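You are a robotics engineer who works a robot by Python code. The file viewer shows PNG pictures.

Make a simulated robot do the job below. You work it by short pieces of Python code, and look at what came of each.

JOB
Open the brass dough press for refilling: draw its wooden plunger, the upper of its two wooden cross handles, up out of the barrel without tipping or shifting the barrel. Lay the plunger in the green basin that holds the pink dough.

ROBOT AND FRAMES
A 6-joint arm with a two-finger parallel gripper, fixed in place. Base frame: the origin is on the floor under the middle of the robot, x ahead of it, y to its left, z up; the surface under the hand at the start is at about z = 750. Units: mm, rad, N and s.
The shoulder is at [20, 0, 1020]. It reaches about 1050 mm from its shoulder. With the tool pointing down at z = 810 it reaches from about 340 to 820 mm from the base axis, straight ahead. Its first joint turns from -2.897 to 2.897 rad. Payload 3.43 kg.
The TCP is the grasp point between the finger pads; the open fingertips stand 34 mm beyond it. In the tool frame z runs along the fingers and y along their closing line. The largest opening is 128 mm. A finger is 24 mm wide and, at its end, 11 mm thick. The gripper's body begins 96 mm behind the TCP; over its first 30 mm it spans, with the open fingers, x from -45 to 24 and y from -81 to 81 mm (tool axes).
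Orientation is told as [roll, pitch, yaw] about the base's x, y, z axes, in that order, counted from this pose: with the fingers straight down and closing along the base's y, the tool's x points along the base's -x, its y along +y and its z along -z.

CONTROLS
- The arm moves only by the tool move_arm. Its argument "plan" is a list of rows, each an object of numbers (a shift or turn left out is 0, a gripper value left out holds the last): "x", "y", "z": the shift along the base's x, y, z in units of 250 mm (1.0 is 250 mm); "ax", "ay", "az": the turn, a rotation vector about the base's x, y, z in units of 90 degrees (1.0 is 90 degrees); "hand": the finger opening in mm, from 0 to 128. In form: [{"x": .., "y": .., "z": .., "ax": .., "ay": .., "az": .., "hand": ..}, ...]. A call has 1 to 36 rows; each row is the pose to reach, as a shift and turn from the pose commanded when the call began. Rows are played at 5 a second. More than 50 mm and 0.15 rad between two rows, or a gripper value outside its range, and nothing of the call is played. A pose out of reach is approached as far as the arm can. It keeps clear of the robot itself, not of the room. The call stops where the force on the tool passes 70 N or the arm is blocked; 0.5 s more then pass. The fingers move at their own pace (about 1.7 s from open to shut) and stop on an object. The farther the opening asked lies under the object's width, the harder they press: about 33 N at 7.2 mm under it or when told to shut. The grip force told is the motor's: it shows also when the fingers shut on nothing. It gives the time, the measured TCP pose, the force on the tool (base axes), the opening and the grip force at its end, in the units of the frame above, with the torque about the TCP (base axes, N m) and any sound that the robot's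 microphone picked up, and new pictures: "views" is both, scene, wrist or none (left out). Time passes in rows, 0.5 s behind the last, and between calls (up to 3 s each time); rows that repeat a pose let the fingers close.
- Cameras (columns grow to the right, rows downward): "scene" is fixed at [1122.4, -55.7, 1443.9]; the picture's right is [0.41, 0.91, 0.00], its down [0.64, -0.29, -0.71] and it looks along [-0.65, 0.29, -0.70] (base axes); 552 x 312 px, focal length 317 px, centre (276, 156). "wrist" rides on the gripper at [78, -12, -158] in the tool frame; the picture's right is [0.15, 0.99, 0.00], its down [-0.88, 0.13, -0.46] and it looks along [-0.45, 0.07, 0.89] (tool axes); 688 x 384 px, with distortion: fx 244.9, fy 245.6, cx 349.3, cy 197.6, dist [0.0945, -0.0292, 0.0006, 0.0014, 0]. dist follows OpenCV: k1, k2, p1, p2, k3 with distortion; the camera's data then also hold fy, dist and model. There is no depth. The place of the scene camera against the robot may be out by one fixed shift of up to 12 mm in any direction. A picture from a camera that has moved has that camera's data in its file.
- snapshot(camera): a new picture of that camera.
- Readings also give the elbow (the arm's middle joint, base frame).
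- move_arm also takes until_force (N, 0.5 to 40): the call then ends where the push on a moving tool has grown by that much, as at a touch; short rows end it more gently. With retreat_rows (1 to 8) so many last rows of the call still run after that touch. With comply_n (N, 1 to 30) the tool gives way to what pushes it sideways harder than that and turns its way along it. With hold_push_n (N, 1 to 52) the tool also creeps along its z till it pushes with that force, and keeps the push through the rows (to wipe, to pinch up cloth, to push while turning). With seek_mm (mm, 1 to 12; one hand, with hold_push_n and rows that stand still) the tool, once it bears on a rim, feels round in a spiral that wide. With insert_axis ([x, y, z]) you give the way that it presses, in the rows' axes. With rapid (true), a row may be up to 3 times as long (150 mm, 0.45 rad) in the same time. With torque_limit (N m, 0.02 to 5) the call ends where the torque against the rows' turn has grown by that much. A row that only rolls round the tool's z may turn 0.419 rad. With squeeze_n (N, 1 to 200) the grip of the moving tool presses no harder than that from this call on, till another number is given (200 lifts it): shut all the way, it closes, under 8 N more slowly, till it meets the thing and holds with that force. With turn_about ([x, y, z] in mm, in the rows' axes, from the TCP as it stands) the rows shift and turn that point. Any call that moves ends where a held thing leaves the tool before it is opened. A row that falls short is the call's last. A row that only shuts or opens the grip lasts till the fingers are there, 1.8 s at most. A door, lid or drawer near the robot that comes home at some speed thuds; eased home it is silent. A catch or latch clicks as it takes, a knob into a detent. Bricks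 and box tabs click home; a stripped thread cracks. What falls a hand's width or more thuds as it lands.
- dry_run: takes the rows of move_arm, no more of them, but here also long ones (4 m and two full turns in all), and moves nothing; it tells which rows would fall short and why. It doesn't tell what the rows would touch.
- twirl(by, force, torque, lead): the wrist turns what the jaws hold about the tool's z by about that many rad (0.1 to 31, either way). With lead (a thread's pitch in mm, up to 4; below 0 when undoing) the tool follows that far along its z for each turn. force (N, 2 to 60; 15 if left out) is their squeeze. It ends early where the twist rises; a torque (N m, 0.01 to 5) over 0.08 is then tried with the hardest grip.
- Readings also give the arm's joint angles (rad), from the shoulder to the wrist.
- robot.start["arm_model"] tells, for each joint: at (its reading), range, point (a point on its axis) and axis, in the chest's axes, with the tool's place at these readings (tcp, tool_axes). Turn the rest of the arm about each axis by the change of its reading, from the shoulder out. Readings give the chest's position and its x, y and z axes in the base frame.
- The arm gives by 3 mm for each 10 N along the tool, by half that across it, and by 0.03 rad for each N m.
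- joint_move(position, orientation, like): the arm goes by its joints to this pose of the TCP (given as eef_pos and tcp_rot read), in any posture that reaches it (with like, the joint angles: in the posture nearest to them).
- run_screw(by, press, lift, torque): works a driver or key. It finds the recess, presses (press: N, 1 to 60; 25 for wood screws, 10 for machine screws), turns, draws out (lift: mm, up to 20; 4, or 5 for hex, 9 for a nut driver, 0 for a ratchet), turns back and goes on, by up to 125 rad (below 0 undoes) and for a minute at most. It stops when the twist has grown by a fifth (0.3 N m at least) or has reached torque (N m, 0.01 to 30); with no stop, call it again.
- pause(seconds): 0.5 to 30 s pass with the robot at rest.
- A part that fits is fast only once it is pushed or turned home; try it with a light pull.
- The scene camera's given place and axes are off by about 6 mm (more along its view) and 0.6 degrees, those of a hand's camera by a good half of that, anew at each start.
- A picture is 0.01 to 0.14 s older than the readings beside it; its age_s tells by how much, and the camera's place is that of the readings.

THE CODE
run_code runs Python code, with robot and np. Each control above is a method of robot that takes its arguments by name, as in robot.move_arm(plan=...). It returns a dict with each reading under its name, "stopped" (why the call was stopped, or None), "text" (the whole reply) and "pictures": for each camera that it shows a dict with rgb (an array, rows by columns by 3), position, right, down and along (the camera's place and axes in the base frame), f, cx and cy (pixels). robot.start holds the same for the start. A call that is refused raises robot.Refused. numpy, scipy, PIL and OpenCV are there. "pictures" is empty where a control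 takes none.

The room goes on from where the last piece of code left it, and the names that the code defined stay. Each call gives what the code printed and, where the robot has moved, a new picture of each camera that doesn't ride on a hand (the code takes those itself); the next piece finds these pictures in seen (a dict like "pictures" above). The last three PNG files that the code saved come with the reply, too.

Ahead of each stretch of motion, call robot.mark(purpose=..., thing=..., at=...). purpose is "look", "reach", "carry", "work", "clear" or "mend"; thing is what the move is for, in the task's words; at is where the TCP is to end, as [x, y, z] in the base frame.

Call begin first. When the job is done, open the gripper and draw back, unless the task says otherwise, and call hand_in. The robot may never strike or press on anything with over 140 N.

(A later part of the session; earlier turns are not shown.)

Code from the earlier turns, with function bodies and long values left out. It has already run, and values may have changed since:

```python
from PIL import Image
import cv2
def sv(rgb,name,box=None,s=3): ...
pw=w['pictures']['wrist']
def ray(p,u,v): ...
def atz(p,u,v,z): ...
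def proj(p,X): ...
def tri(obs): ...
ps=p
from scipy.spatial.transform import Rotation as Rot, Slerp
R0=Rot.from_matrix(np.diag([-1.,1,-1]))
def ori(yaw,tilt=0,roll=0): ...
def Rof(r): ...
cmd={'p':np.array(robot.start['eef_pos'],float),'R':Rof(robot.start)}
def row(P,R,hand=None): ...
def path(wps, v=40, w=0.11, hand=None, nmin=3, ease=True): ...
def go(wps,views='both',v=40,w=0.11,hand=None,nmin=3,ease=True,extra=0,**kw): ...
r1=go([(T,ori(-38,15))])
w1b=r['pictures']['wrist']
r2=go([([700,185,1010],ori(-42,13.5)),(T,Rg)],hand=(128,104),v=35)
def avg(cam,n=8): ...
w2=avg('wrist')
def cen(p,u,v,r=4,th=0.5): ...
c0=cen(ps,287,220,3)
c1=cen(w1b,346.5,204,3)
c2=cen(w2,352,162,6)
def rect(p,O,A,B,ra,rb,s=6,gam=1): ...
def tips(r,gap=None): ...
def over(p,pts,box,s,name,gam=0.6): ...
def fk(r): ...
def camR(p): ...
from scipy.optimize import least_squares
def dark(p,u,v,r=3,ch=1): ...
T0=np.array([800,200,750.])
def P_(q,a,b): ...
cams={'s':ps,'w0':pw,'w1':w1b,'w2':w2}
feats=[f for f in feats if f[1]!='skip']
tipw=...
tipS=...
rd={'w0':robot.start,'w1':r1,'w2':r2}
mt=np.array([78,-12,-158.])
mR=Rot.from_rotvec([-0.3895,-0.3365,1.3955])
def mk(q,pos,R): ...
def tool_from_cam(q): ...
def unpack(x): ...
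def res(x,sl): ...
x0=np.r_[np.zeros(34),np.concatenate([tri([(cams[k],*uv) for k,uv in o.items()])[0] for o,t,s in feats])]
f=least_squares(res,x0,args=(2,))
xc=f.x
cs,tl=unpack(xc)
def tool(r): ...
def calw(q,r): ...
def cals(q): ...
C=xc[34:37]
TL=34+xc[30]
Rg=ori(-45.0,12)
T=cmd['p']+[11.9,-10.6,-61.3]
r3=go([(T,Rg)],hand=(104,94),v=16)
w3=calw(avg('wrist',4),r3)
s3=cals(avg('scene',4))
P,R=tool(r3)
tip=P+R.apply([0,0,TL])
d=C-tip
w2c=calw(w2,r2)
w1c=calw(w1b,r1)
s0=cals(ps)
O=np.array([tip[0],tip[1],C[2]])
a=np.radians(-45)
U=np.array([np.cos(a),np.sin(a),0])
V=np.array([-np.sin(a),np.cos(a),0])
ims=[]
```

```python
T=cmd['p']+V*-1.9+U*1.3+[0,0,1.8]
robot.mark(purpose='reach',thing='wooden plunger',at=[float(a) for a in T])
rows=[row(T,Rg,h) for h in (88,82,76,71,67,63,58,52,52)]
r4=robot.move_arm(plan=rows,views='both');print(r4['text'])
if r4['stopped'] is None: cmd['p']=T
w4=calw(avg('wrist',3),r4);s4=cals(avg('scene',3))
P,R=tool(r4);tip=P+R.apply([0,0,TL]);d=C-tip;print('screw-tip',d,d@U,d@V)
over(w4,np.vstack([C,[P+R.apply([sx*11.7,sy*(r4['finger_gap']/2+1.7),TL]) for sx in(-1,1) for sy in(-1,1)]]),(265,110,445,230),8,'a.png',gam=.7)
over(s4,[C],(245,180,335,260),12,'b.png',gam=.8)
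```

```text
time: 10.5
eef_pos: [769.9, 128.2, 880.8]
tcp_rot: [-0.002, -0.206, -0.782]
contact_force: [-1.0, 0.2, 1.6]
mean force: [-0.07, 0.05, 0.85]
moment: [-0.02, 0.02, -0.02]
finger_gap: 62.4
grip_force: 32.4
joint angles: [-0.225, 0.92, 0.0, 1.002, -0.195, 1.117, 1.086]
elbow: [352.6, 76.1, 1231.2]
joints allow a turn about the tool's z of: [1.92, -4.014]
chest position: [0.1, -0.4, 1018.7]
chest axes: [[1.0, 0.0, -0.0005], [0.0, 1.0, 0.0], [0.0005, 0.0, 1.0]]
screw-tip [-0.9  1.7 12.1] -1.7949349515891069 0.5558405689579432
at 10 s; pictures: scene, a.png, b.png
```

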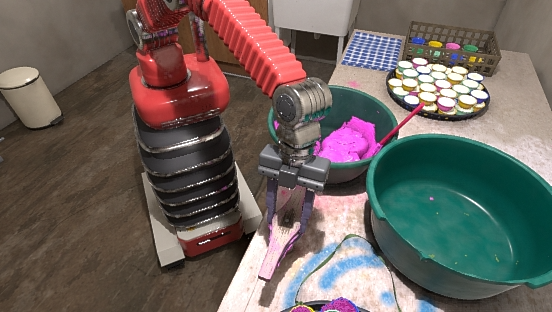

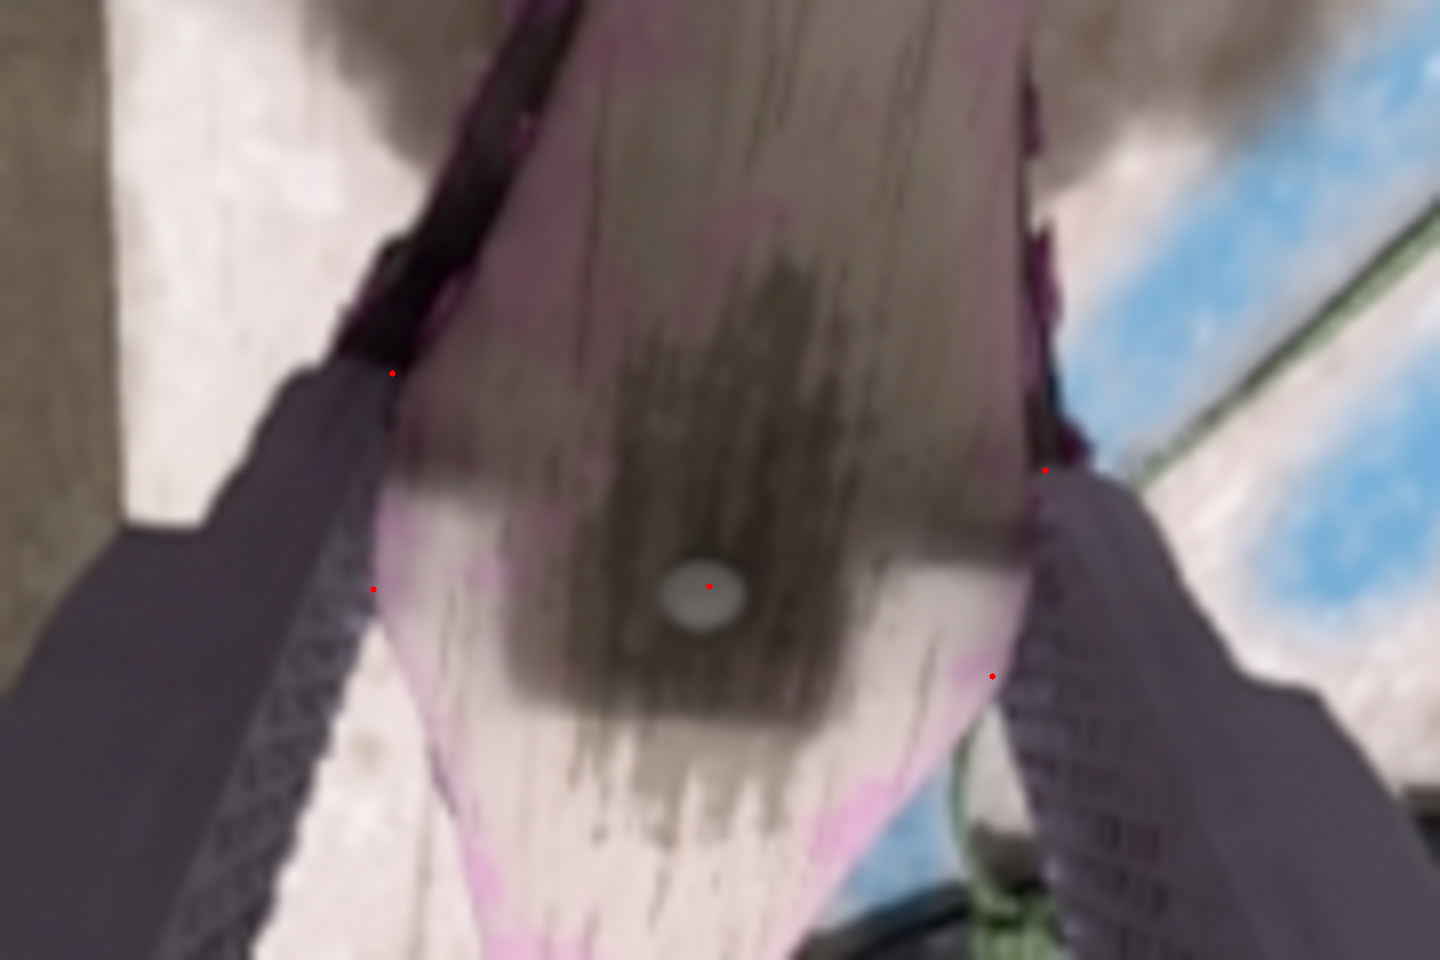

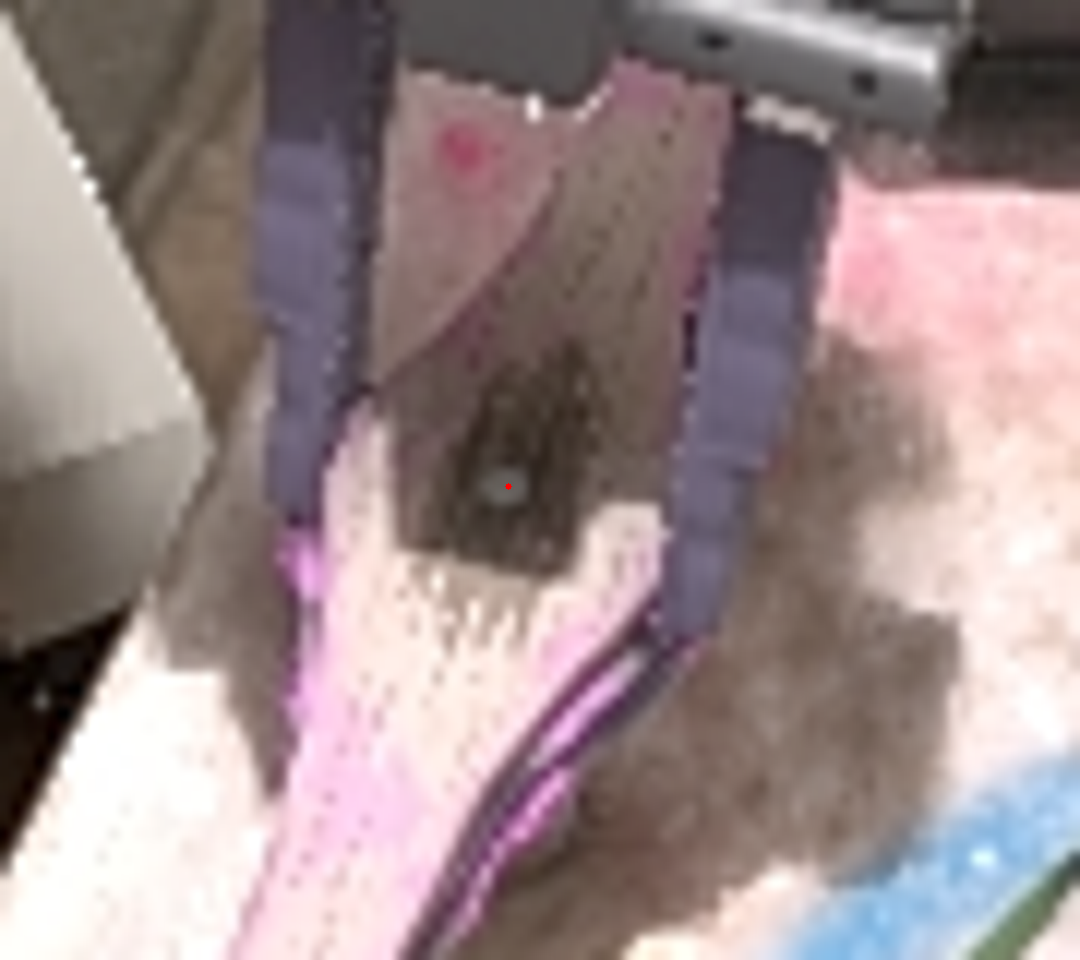

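```python
Pg=cmd['p'].copy()
T=Pg+[0,0,28]
robot.mark(purpose='work',thing='wooden plunger',at=[float(a) for a in T])
r5=go([(T,Rg)],v=3.5)
w5=calw(avg('wrist',3),r5);s5=cals(avg('scene',3))
over(w5,[C+[0,0,28]],(265,0,445,260),4,'a.png',gam=.7)
im=np.hstack([np.array(Image.fromarray(q['rgb']).crop((245,170,325,300)).resize((640,1040),Image.BICUBIC)) for q in (s4,s5)])
Image.fromarray(im).save('b.png')
```

```text
11 rows time: 13.0
eef_pos: [770.4, 128.3, 911.9]
tcp_rot: [0.001, -0.209, -0.783]
contact_force: [0.5, 0.0, -1.6]
moment: [0.03, -0.04, 0.01]
finger_gap: 62.4
grip_force: 32.4
joint angles: [-0.225, 0.89, 0.0, 0.981, -0.19, 1.162, 1.075]
elbow: [347.4, 75.0, 1238.9]
joints allow a turn about the tool's z of: [1.92, -4.014]
chest position: [0.1, -0.3, 1018.7]
chest axes: [[1.0, 0.0, -0.0005], [0.0, 1.0, -0.0001], [0.0005, 0.0001, 1.0]]
at 13 s; pictures: scene, a.png, b.png
```

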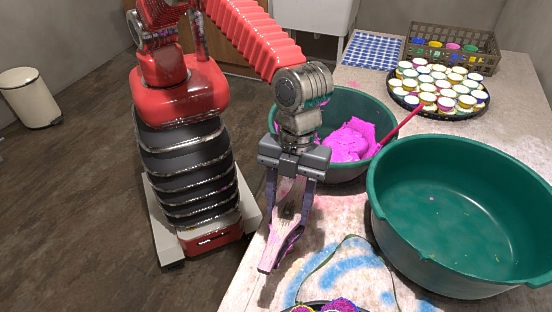

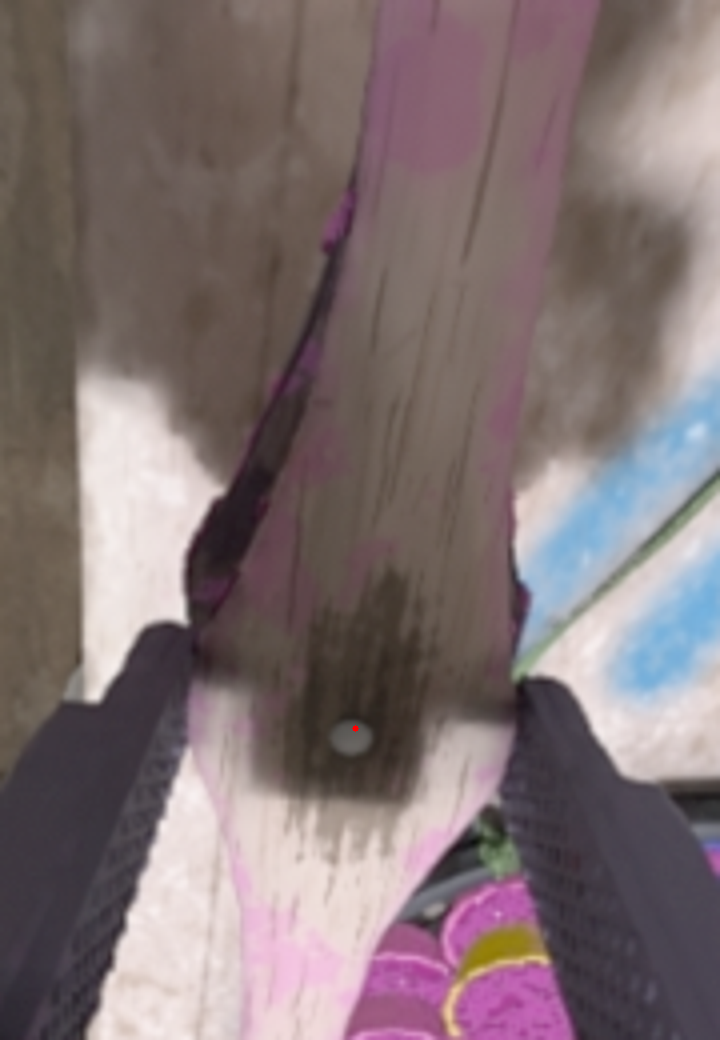

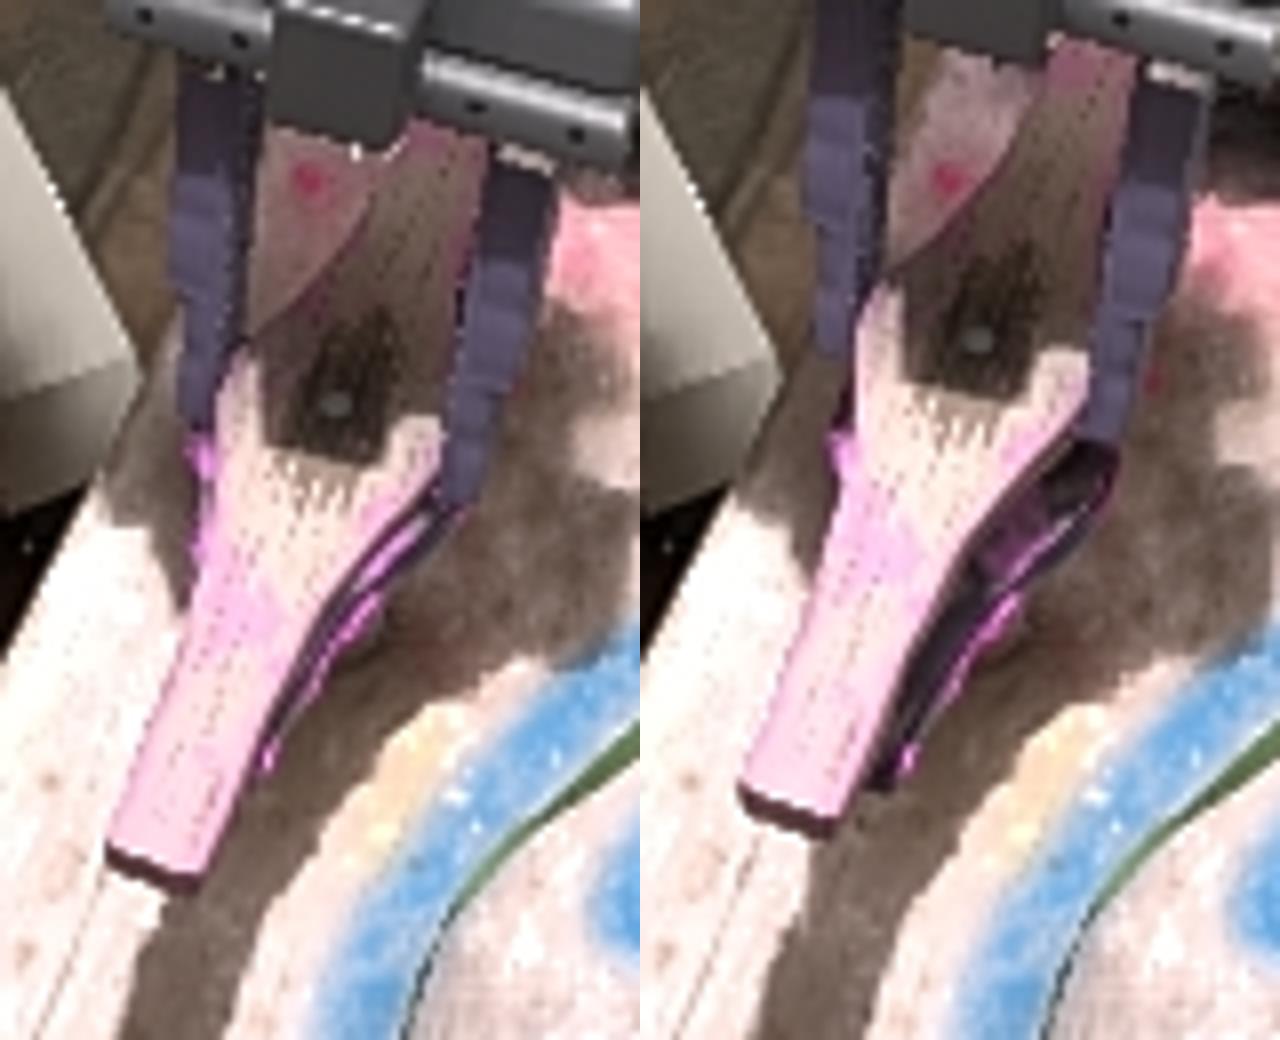

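```python
T=Pg+[0,0,125]
robot.mark(purpose='work',thing='wooden plunger',at=[float(a) for a in T])
r6=go([(T,Rg)],v=6)
w6=calw(avg('wrist',3),r6);s6=cals(avg('scene',6))
sv(w6['rgb'],'a.png',s=2)
im=np.hstack([np.array(Image.fromarray((255*(q['rgb']/255.)**.7).astype(np.uint8)).crop((245,150,325,300)).resize((560,1050),Image.BICUBIC)) for q in (ps,s6)])
Image.fromarray(im).save('b.png')
```

```text
22 rows time: 17.7
eef_pos: [770.2, 127.5, 1008.0]
tcp_rot: [-0.001, -0.209, -0.783]
contact_force: [0.4, -0.2, -1.0]
moment: [0.02, 0.02, 0.02]
finger_gap: 62.4
grip_force: 32.4
joint angles: [-0.225, 0.859, 0.0, 0.801, -0.18, 1.374, 1.035]
elbow: [340.5, 73.2, 1250.7]
joints allow a turn about the tool's z of: [1.92, -4.014]
chest position: [0.2, -0.4, 1018.7]
chest axes: [[1.0, 0.0, -0.0006], [0.0, 1.0, 0.0], [0.0006, 0.0, 1.0]]
at 18 s; pictures: scene, a.png, b.png
```

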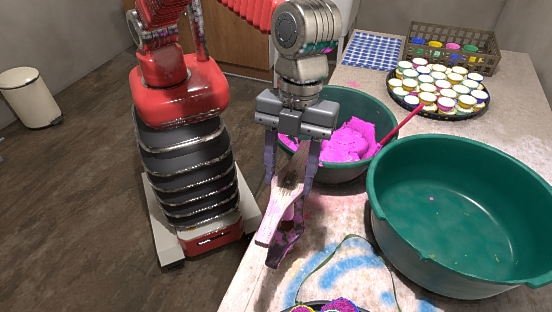

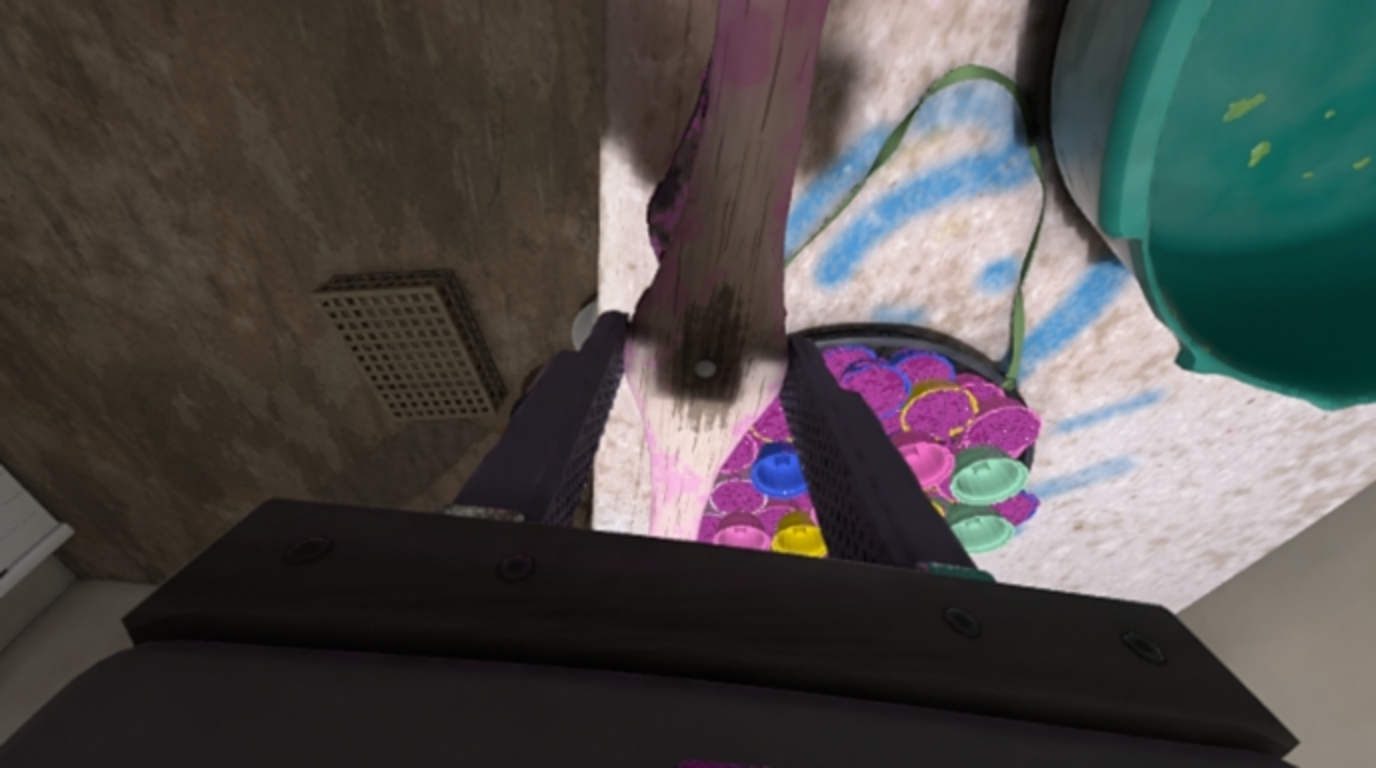

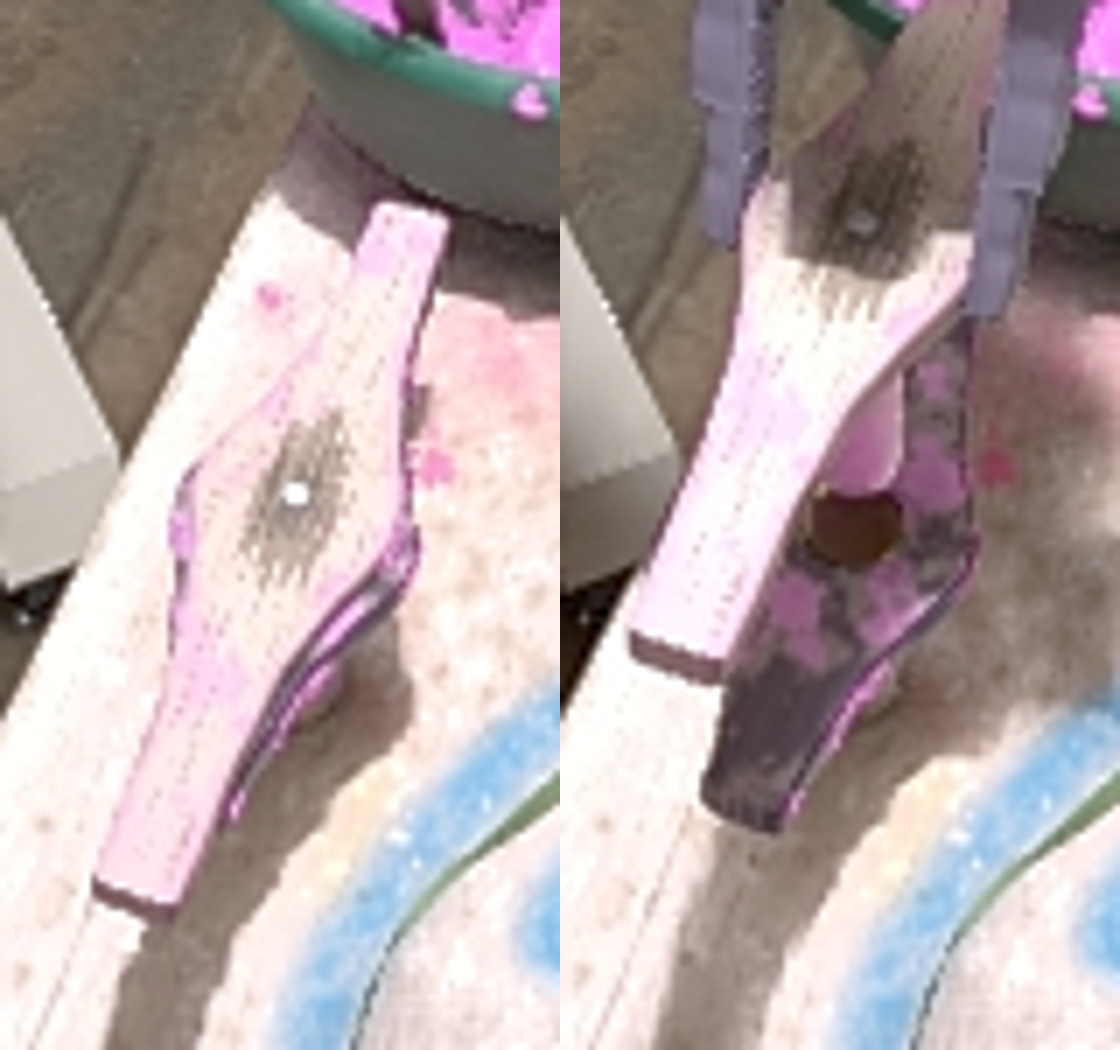

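```python
P6,R6=tool(r6)
scr=tri([(s6,245+(863-560)/7-.5,150+222/7-.5),(w6,705/2-.5,369/2-.5)]);print(scr,P6, R6.inv().apply(scr[0]-P6))
S=scr[0]
def circ(c,r,n=60):
    t=np.linspace(0,2*np.pi,n);return np.array(c)+r*np.c_[np.cos(t),np.sin(t),0*t]
pts=np.vstack([circ(S-[0,0,L],16,40) for L in (100,)]+[circ([C[0],C[1],841],16.5,40)])
over(s6,pts,(265,170,315,245),16,'a.png',gam=.6)
w0c=calw(pw,robot.start)
# rim fit
rimS=[(268,120),(270.5,108),(280,96.5),(300,87),(322,84.5),(350,88.5),(378,102.5),(394,116.5),(350,166.8),(333,167.6),(311,164.5),(293,156.5),(276,140.5)]
g=(255*(pw['rgb']/255.)**0.6).astype(np.uint8)
sv(g,'b.png',(165,110,415,285),s=5)
g=(255*(w1b['rgb']/255.)**0.6).astype(np.uint8)
sv(g,'c.png',(255,0,688,170),s=3.5)
```

```text
(array([772.4, 122.5, 989.4]), [array([-0.1, -0. ]), array([ 0.2, -0. ])]) [ 769.3  125.9 1007.1] [-0.9 -0.2 18.2]
at 18 s; pictures: a.png, b.png, c.png
```

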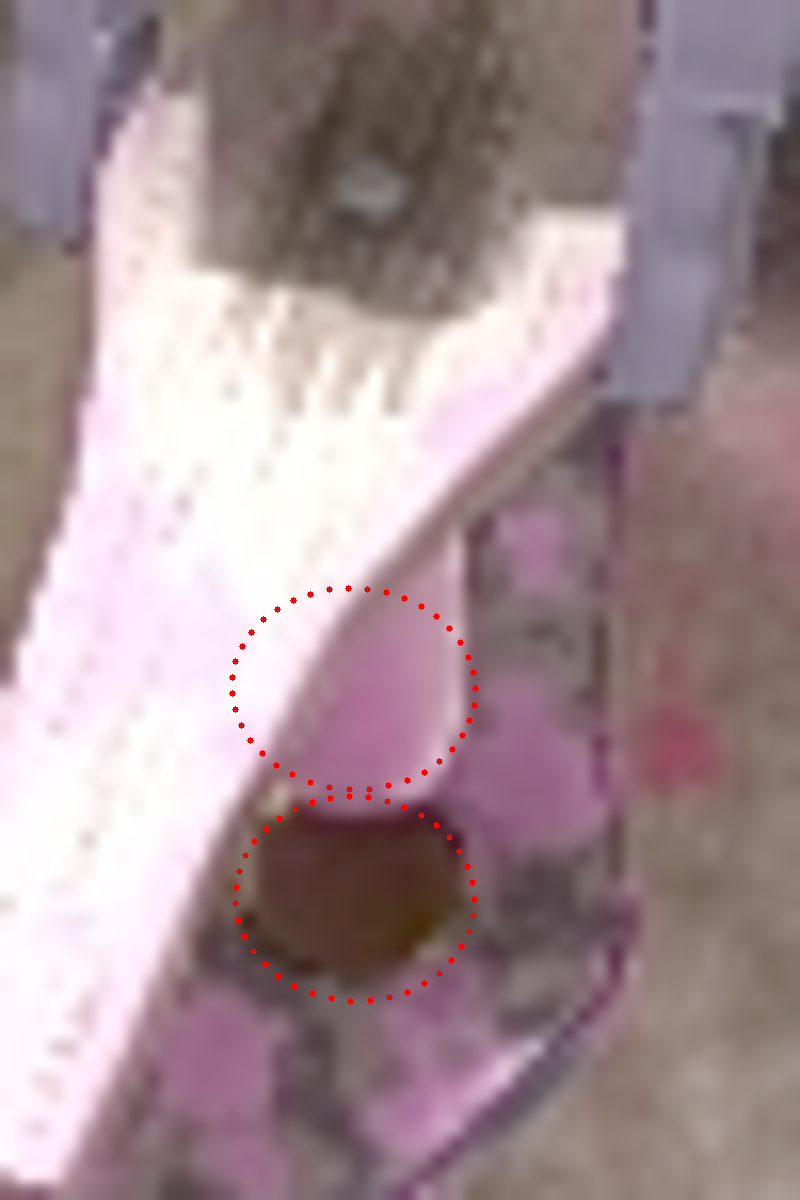

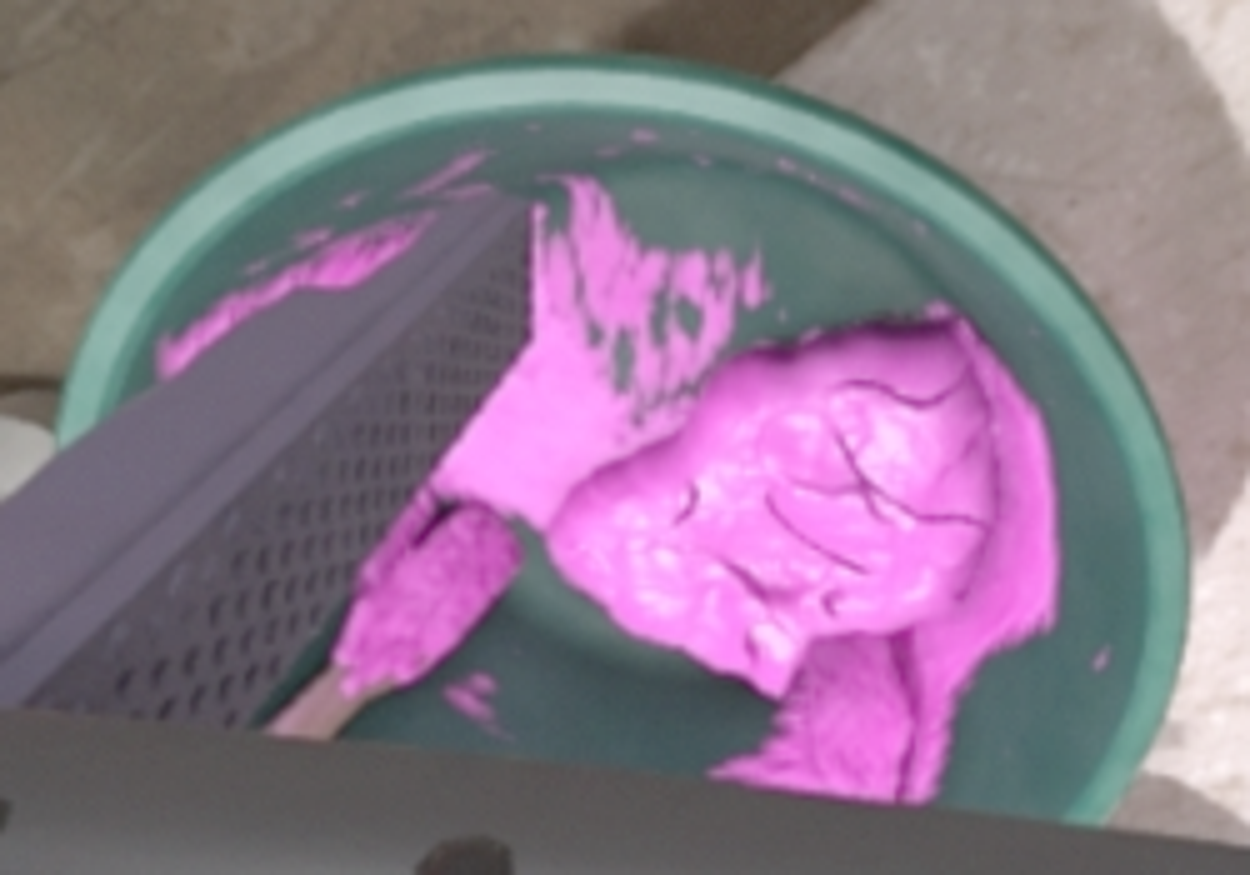

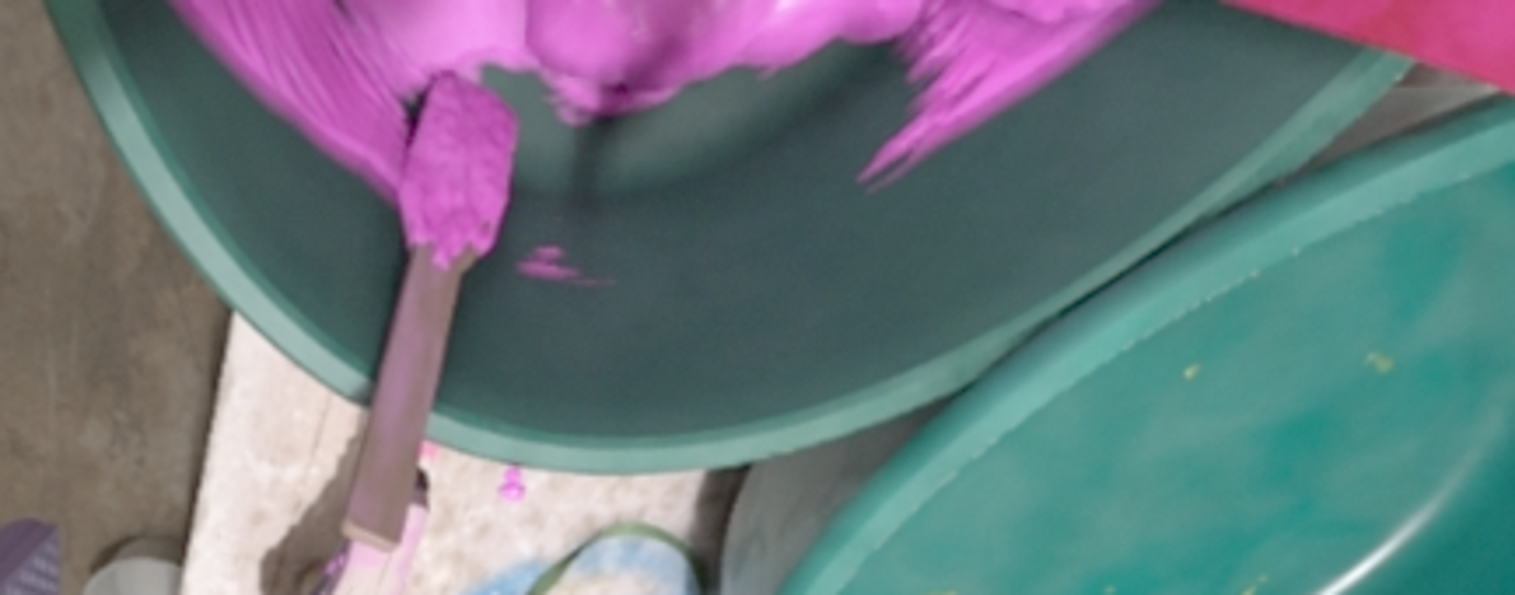

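```python
def bw(x,y): return (x/5+164.5,y/5+109.5)
def cw(x,y): return (x/3.5+254.5,y/3.5-.5)
def sb(x,y): return (x/7+254.5,y/7+69.5)
outer=[(w0c,bw(*a)) for a in [(58,440),(100,300),(200,185),(350,95),(480,60),(600,53),(750,72),(900,135),(1050,260),(1150,420),(1190,580),(1175,700),(1120,800)]]+\
 [(w1c,cw(*a)) for a in [(50,20),(120,170),(230,305),(340,395),(480,455),(620,473),(750,462),(900,418)]]+\
 [(s0,sb(*a)) for a in [(90,350),(110,260),(200,175),(330,120),(470,101),(600,110),(750,150),(900,235),(985,335),(120,480),(220,570),(400,660),(560,686),(720,672)]]
inner=[(w0c,bw(*a)) for a in [(105,400),(160,290),(280,185),(420,122),(600,101),(750,120),(900,185),(1040,320),(1125,470),(1148,600),(1120,740)]]+\
 [(w1c,cw(*a)) for a in [(105,50),(180,190),(300,320),(480,415),(620,436),(760,420),(900,375),(1050,295),(1200,188)]]+\
 [(s0,sb(*a)) for a in [(300,580),(420,630),(560,650),(720,635),(135,440)]]
def fitc(obs,z0):
    def e(x): return [np.linalg.norm(atz(q,*uv,x[2])[:2]-x[:2])-x[3] for q,uv in obs]
    f=least_squares(e,[537,377,z0,170]);return f.x,f.fun
print(fitc(outer,889));print(fitc(inner,889))
floor=[(w0c,bw(*a)) for a in [(660,160),(760,170),(850,215),(915,275),(540,625),(610,670),(700,698)]]+[(w1c,cw(*a)) for a in [(530,185),(620,192),(720,165),(820,100)]]+[(s0,sb(*a)) for a in [(340,440),(400,408),(480,397),(550,402)]]
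print(fitc(floor,760))
B=fitc(outer,889)[0]
print('spat base',tri([(w0c,*bw(475,510)),(w1c,*cw(450,78))]),'neck',tri([(w0c,*bw(350,688)),(w1c,*cw(440,262))]))
print('wall smear',tri([(w0c,*bw(480,685)),(w1c,*cw(548,255))]),'tip',tri([(w0c,*bw(712,773)),(w1c,*cw(860,182))]))
ims=[]
X_=np.array([1.,0,0]);Y_=np.array([0,1.,0])
for z in (757,800,820):
    r_=[]
    for q in (s0,w0c):
        im=rect(q,np.array([B[0],B[1],z]),X_,-Y_,(-160,160),(-160,160),s=1.8,gam=1.0)
        for k in range(-150,151,50):
            cv2.line(im,(int((k+160)*1.8),0),(int((k+160)*1.8),600),(255,255,0),1);cv2.line(im,(0,int((k+160)*1.8)),(600,int((k+160)*1.8)),(255,255,0),1)
        r_.append(im)
    ims.append(np.vstack(r_))
Image.fromarray(np.hstack(ims)).save('a.png')
```

```text
(array([538.5, 374.4, 888.9, 182.3]), array([-1.4, -1. , -2. , -1.3, -0.5,  0.1,  1.3,  0.4, -2.5, -4.4, -2.4, -0.9, -2.2, -1.8,  0.1, -1.8, -2.3, -2.9, -2.5, -0.7,  0.5, -2.2,  1.3,
        1.2,  3.1,  3.9,  3. ,  1.6,  0.6,  0.6,  2.6,  0.8,  4.8,  4.8,  2.2]))
(array([537.3, 372.9, 888.2, 168.3]), array([ 1.1,  0.3, -1.2, -0.5,  0.2,  1.8,  1.6, -2.4, -2.2, -0.6,  2.1,  0.4,  1. , -0.7, -2.3, -1.5, -0.4,  0.8,  0.8,  0.7, -1.6,  1.2,  1. ,
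       -0.2,  0.8]))
(array([541.8, 378.1, 765.8, 122.1]), array([ 5. ,  3.9, -0.3, -4. , -1. ,  2.7,  6.5, -1.5, -1.6, -1.6, -3.4, -6.1, -0.1,  0.8,  0.8]))
spat base (array([581.6, 280.7, 769.3]), [array([0.7, 0.5]), array([-1.4, -0.1])]) neck (array([615.2, 259.4, 848.7]), [array([0.1, 0.1]), array([-0.3, -0. ])])
wall smear (array([645.6, 292.8, 803.8]), [array([0.3, 0.3]), array([-0.6, -0.1])]) tip (array([676.1, 394.2, 808.4]), [array([0.2, 0.3]), array([-0.7, -0.2])])
at 18 s; pictures: a.png
```

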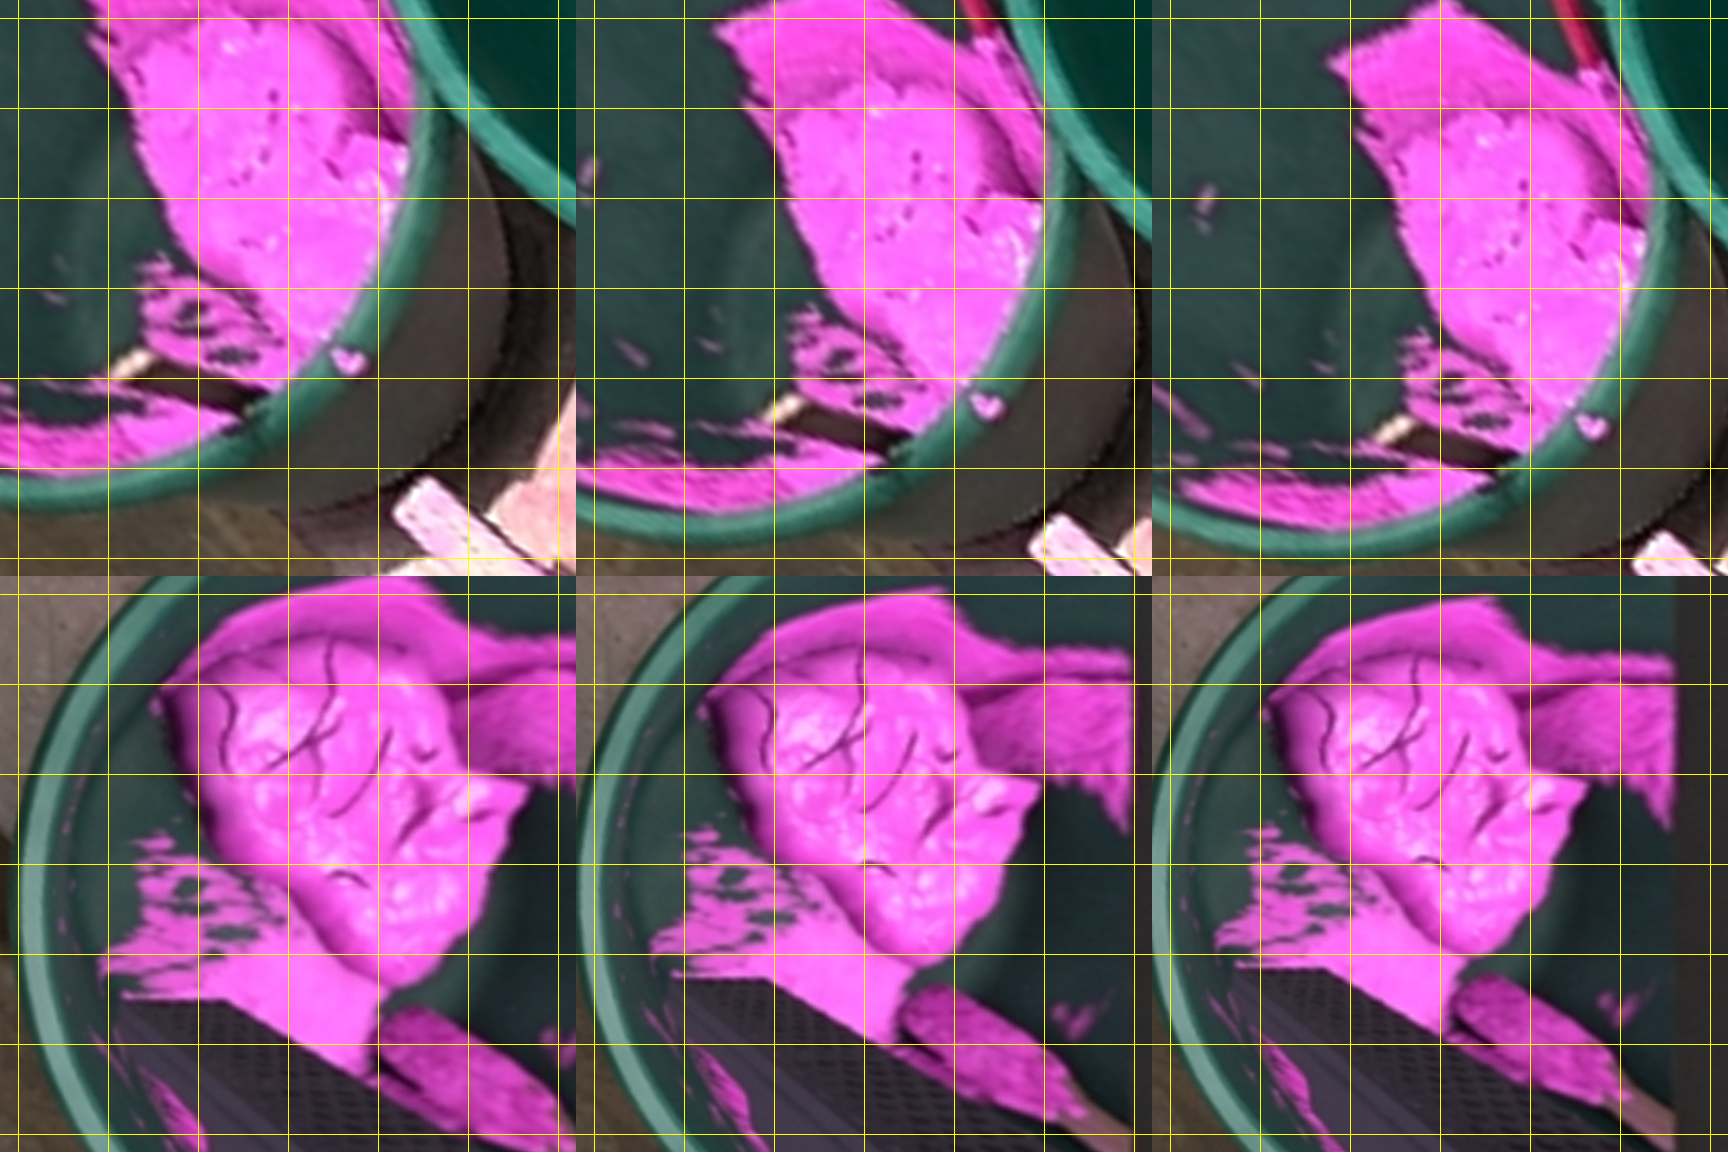

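```python
Bc=np.array([538,373.7,0.])
def wallr(z): return 122+(z-765)*0.374
# red spoon: its line in the scene picture, cut with its line in the first approach picture
o,d1=ray(w1c,*cw(1290,0));_,d2=ray(w1c,*cw(1515,62));nrm=np.cross(d1,d2)
for uv in (sb(1185,232),sb(1000,410),sb(880,520)):
    o2,d=ray(s0,*uv);print('spoon',o2+d*((o-o2)@nrm)/(d@nrm))
# plunger model in the tool frame (local: u along handle, v across, z up, origin at the screw)
Rl=Rot.from_euler('z',-45,degrees=True)
Sx=np.array([-0.9,-0.4,19.2])
def hw(u): return np.interp(abs(u),[0,8,25,45,65,135],[32,31,25,18,14.5,12.5])
hand_pts=np.array([[u,s*hw(u),z] for u in np.linspace(-126,135,30) for s in(-1,1) for z in(0,-12)])
ends=np.array([[u,s*13,z] for u in(-126,135) for s in(-1,1) for z in(0,-12)])
pist=np.vstack([circ([0,0,z],14.5,16) for z in(-20,-50,-80,-106)]);tipc=np.array([0,0,-106.])
def toolpose(Sw,Rp):
    R=Rp*Rl.inv()*Rg;return Sw-R.apply(Sx),R
def plpose(P,R):
    return P+R.apply(Sx),R*Rg.inv()*Rl
def Rpl(yaw,phi,th=0): return Rot.from_euler('z',yaw,degrees=True)*Rot.from_euler('y',th,degrees=True)*Rot.from_euler('x',phi,degrees=True)
def gaps(Sw,Rp):
    E=Sw+Rp.apply(ends);g=wallr(E[:,2])-np.linalg.norm((E-Bc)[:,:2],axis=1);return g[:4].min(),g[4:].min()
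spat=np.linspace([581.6,280.7,769.3],[643.7,219.8,955],30)
foot=np.array([(-70,97),(-66,63),(-54,41),(-43,13),(-18,-6),(7,-28),(34,-56)],float)
footp=np.vstack([np.linspace(foot[i],foot[i+1],10) for i in range(len(foot)-1)])
def solve(yaw,phi,th,zf=755,g0=0):
    Rp=Rpl(yaw,phi,th);z=zf-Rp.apply(pist)[:,2].min()
    n=-Rot.from_euler('z',yaw,degrees=True).apply([0,1,0])
    f=least_squares(lambda x:np.array(gaps(np.r_[x,z],Rp))-g0,(Bc+60*n)[:2]);Sw=np.r_[f.x,z]
    return Sw,Rp
for yaw in(-52,-58,-65):
  for th in(0,12,-12):
    for phi in(20,25):
        Sw,Rp=solve(yaw,phi,th);t=Sw+Rp.apply(tipc);H=Sw+Rp.apply(hand_pts)
        print(yaw,th,phi,'S',Sw-Bc,'tip',t-Bc,'dough gap %.0f'%(np.linalg.norm(footp-(t-Bc)[:2],axis=1).min()-14),'spat %.0f'%(np.linalg.norm(H[:,None]-spat[None],axis=2).min()-13),'top %.0f'%H[:,2].max())
```

```text
spoon [ 700.8  511.  1009.3]
spoon [673.7 485.1 921.1]
spoon [653.  464.9 856.9]
-52 0 20 S [-57.  -38.8 859.5] tip [-28.4 -16.5 759.9] dough gap 1 spat 23 top 870
-52 0 25 S [-56.3 -38.3 857.2] tip [-21.  -10.7 761.1] dough gap -8 spat 21 top 871
-52 12 20 S [-64.5 -33.7 858.1] tip [-48.7   5.  760.6] dough gap -4 spat 24 top 889
-52 12 25 S [-63.5 -32.8 855.6] tip [-40.5  10.6 761.6] dough gap -14 spat 22 top 887
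-52 -12 20 S [-54.7 -48.4 858.1] tip [-13.4 -42.4 760.7] dough gap 10 spat 29 top 890
-52 -12 25 S [-53.6 -47.7 855.7] tip [ -6.  -35.8 761.7] dough gap 0 spat 27 top 889
-58 0 20 S [-60.7 -32.6 859.5] tip [-30.  -13.4 759.9] dough gap -1 spat 37 top 870
-58 0 25 S [-60.  -32.2 857.2] tip [-22.   -8.5 761.1] dough gap -9 spat 35 top 871
-58 12 20 S [-67.7 -26.7 858.1] tip [-47.9  10.  760.6] dough gap -8 spat 36 top 889
-58 12 25 S [-66.6 -25.9 855.6] tip [-39.2  14.7 761.6] dough gap -10 spat 34 top 887
-58 -12 20 S [-59.5 -42.4 858.1] tip [-17.8 -40.8 760.7] dough gap 12 spat 45 top 890
-58 -12 25 S [-58.3 -41.8 855.7] tip [ -9.7 -35.  761.7] dough gap 2 spat 43 top 889
-65 0 20 S [-64.3 -25.  859.5] tip [-31.4  -9.7 759.9] dough gap -3 spat 53 top 870
-65 0 25 S [-63.5 -24.6 857.2] tip [-22.9  -5.7 761.1] dough gap -11 spat 52 top 871
-65 12 20 S [-70.5 -18.3 858.1] tip [-46.4  15.8 760.6] dough gap -12 spat 51 top 889
-65 12 25 S [-69.3 -17.6 855.6] tip [-37.1  19.4 761.6] dough gap -6 spat 49 top 887
-65 -12 20 S [-64.2 -34.9 858.1] tip [-22.6 -38.3 760.7] dough gap 13 spat 62 top 890
-65 -12 25 S [-62.9 -34.4 855.7] tip [-13.9 -33.6 761.7] dough gap 4 spat 60 top 889
at 18 s; pictures: none, as the robot has not moved
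```

```python
from scipy.optimize import linprog
def mu_need(Sw,Rp):
    E=Sw+Rp.apply(ends);g=wallr(E[:,2])-np.linalg.norm((E-Bc)[:,:2],axis=1)
    Pp=Sw+Rp.apply(pist);cons=[(Pp[Pp[:,2].argmin()],np.array([0,0,1.]))]
    for e in (E[:4][g[:4].argmin()],E[4:][g[4:].argmin()]):
        rr=(e-Bc)*[1,1,0];rr/=np.linalg.norm(rr);n=-rr+[0,0,.374];cons.append((e,n/np.linalg.norm(n)))
    G=Sw+Rp.apply([1.5,0,-25])
    for mu in np.arange(0.0,1,.02):
        cols=[]
        for p_,n in cons:
            t1=np.cross(n,[1,.1,0]);t1/=np.linalg.norm(t1);t2=np.cross(n,t1)
            for a in np.arange(12)*np.pi/6:
                F=n+mu*(np.cos(a)*t1+np.sin(a)*t2);cols.append(np.r_[F,np.cross(p_-G,F)/100])
        if linprog(np.ones(len(cols)),A_eq=np.array(cols).T,b_eq=[0,0,1,0,0,0]).status==0: return mu
for th,phi in((0,19),(-6,22),(-10,24),(-12,25)):
    Sw,Rp=solve(-61,phi,th);t=Sw+Rp.apply(tipc);print(th,phi,mu_need(Sw,Rp),t-Bc,np.linalg.norm(footp-(t-Bc)[:2],axis=1).min()-14,(Sw+Rp.apply(hand_pts))[:,2].max())
Sf,Rpf=solve(-61,23,-10)
Pf,Rf=toolpose(Sf,Rpf);print('final tcp',Pf,(Rf*R0.inv()).as_euler('xyz',degrees=True))
off=cmd['p']-P6;print('cmd-model',off)
Ph=Pf+[0,0,95]
wps=[([738,152,1078],Rg),([650,215,1116],toolpose(Sf,Rpl(-50,5,-2))[1]),([540,292,1085],toolpose(Sf,Rpl(-57,15,-7))[1]),(Ph+off,Rf)]
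rows=path(wps,v=36)
print(len(rows),robot.dry_run(plan=rows+[row(Pf+off,Rf)])['text'])
def check(rows):
  for r_ in rows:
    P=cmd['p']+250*np.array([r_['x'],r_['y'],r_['z']])-off;R=Rot.from_rotvec(np.array([r_['ax'],r_['ay'],r_['az']])*np.pi/2)*cmd['R']
    Sw,Rp=plpose(P,R);A=Sw+Rp.apply(np.vstack([hand_pts,pist]));rr=np.linalg.norm((A-Bc)[:,:2],axis=1)
    print(P,'low %.0f'%A[:,2].min(),'spat %.0f'%(np.linalg.norm(A[:,None]-spat[None],axis=2).min()-13),'rim %.0f'%(np.hypot(rr-175,A[:,2]-884).min()-8))
check(rows)
```

```text
0 19 0.14 [-32.3 -12.7 759.7] 0.0049858040904045 870.3380274977696
-6 22 0.18 [-21.4 -23.4 760.5] 1.3833411175706107 877.0422422047247
-10 24 0.22 [-14.9 -30.7 761.3] 2.5208615315626695 885.1030324185903
-12 25 0.24 [-11.5 -34.4 761.7] 3.1411976735184695 888.9030245585151
final tcp [467.1 340.1 873.3] [ 24.3 -21.  -66. ]
cmd-model [ 2.2  1.8 -1.6]
18 every row is in reach
[ 768.2  126.7 1011.7] low 887 spat 30 rim 97
[ 764.5  129.4 1025.1] low 901 spat 36 rim 108
[ 756.9  134.9 1046. ] low 921 spat 51 rim 126
[ 743.9  144.4 1070. ] low 945 spat 72 rim 130
[ 724.9  158.1 1088.6] low 964 spat 81 rim 121
[ 698.9  176.8 1104.1] low 979 spat 55 rim 111
[ 669.6  197.8 1114.7] low 990 spat 33 rim 105
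[ 641.2  217.9 1117.4] low 992 spat 24 rim 101
[ 611.9  238.4 1113.6] low 989 spat 24 rim 97
[ 582.1  259.3 1105.8] low 981 spat 36 rim 95
[ 554.6  278.4 1095.2] low 971 spat 57 rim 98
[ 532.   294.3 1082.8] low 960 spat 74 rim 103
[ 512.2  308.3 1063.4] low 941 spat 86 rim 105
[ 494.4  320.8 1036.2] low 915 spat 84 rim 107
[ 481.1  330.2 1008.4] low 889 spat 76 rim 78
[472.9 336.  986.7] low 868 spat 74 rim 55
[468.5 339.2 973. ] low 854 spat 75 rim 41
[467.1 340.1 968.3] low 850 spat 75 rim 37
at 18 s; pictures: scene
```

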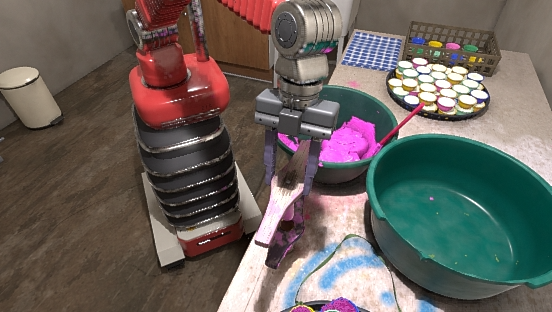

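```python
robot.mark(purpose='carry',thing='wooden plunger',at=[float(a) for a in Ph+off])
r7=go(wps,v=36)
w7=calw(avg('wrist',4),r7);s7=cals(avg('scene',6))
P7,R7=tool(r7);S7,Rp7=plpose(P7,R7);print(P7,'target',Ph,(R7*Rf.inv()).as_rotvec(degrees=True))
g=(255*(w7['rgb']/255.)**0.7).astype(np.uint8);sv(g,'a.png',s=2.2)
over(s7,np.vstack([S7,S7+Rp7.apply(ends),S7+Rp7.apply(circ(tipc,14.5,16))]),(255,55,405,190),8,'b.png',gam=.8)
```

```text
18 rows time: 21.9
eef_pos: [466.7, 341.3, 968.6]
tcp_rot: [0.429, -0.366, -1.155]
contact_force: [-1.0, 0.0, -0.9]
moment: [0.0, 0.05, 0.03]
finger_gap: 62.4
grip_force: 32.6
joint angles: [-0.866, 0.272, 0.0, 1.944, -0.723, 0.799, 2.424]
elbow: [116.2, 109.3, 1391.5]
joints allow a turn about the tool's z of: [0.524, -5.411]
chest position: [-0.2, -0.3, 1018.7]
chest axes: [[1.0, 0.0, -0.0002], [0.0, 1.0, -0.0001], [0.0002, 0.0001, 1.0]]
[466.1 341.  969.3] target [467.1 340.1 968.3] [ 0.2 -0.3 -0.1]
at 22 s; pictures: scene, a.png, b.png
```

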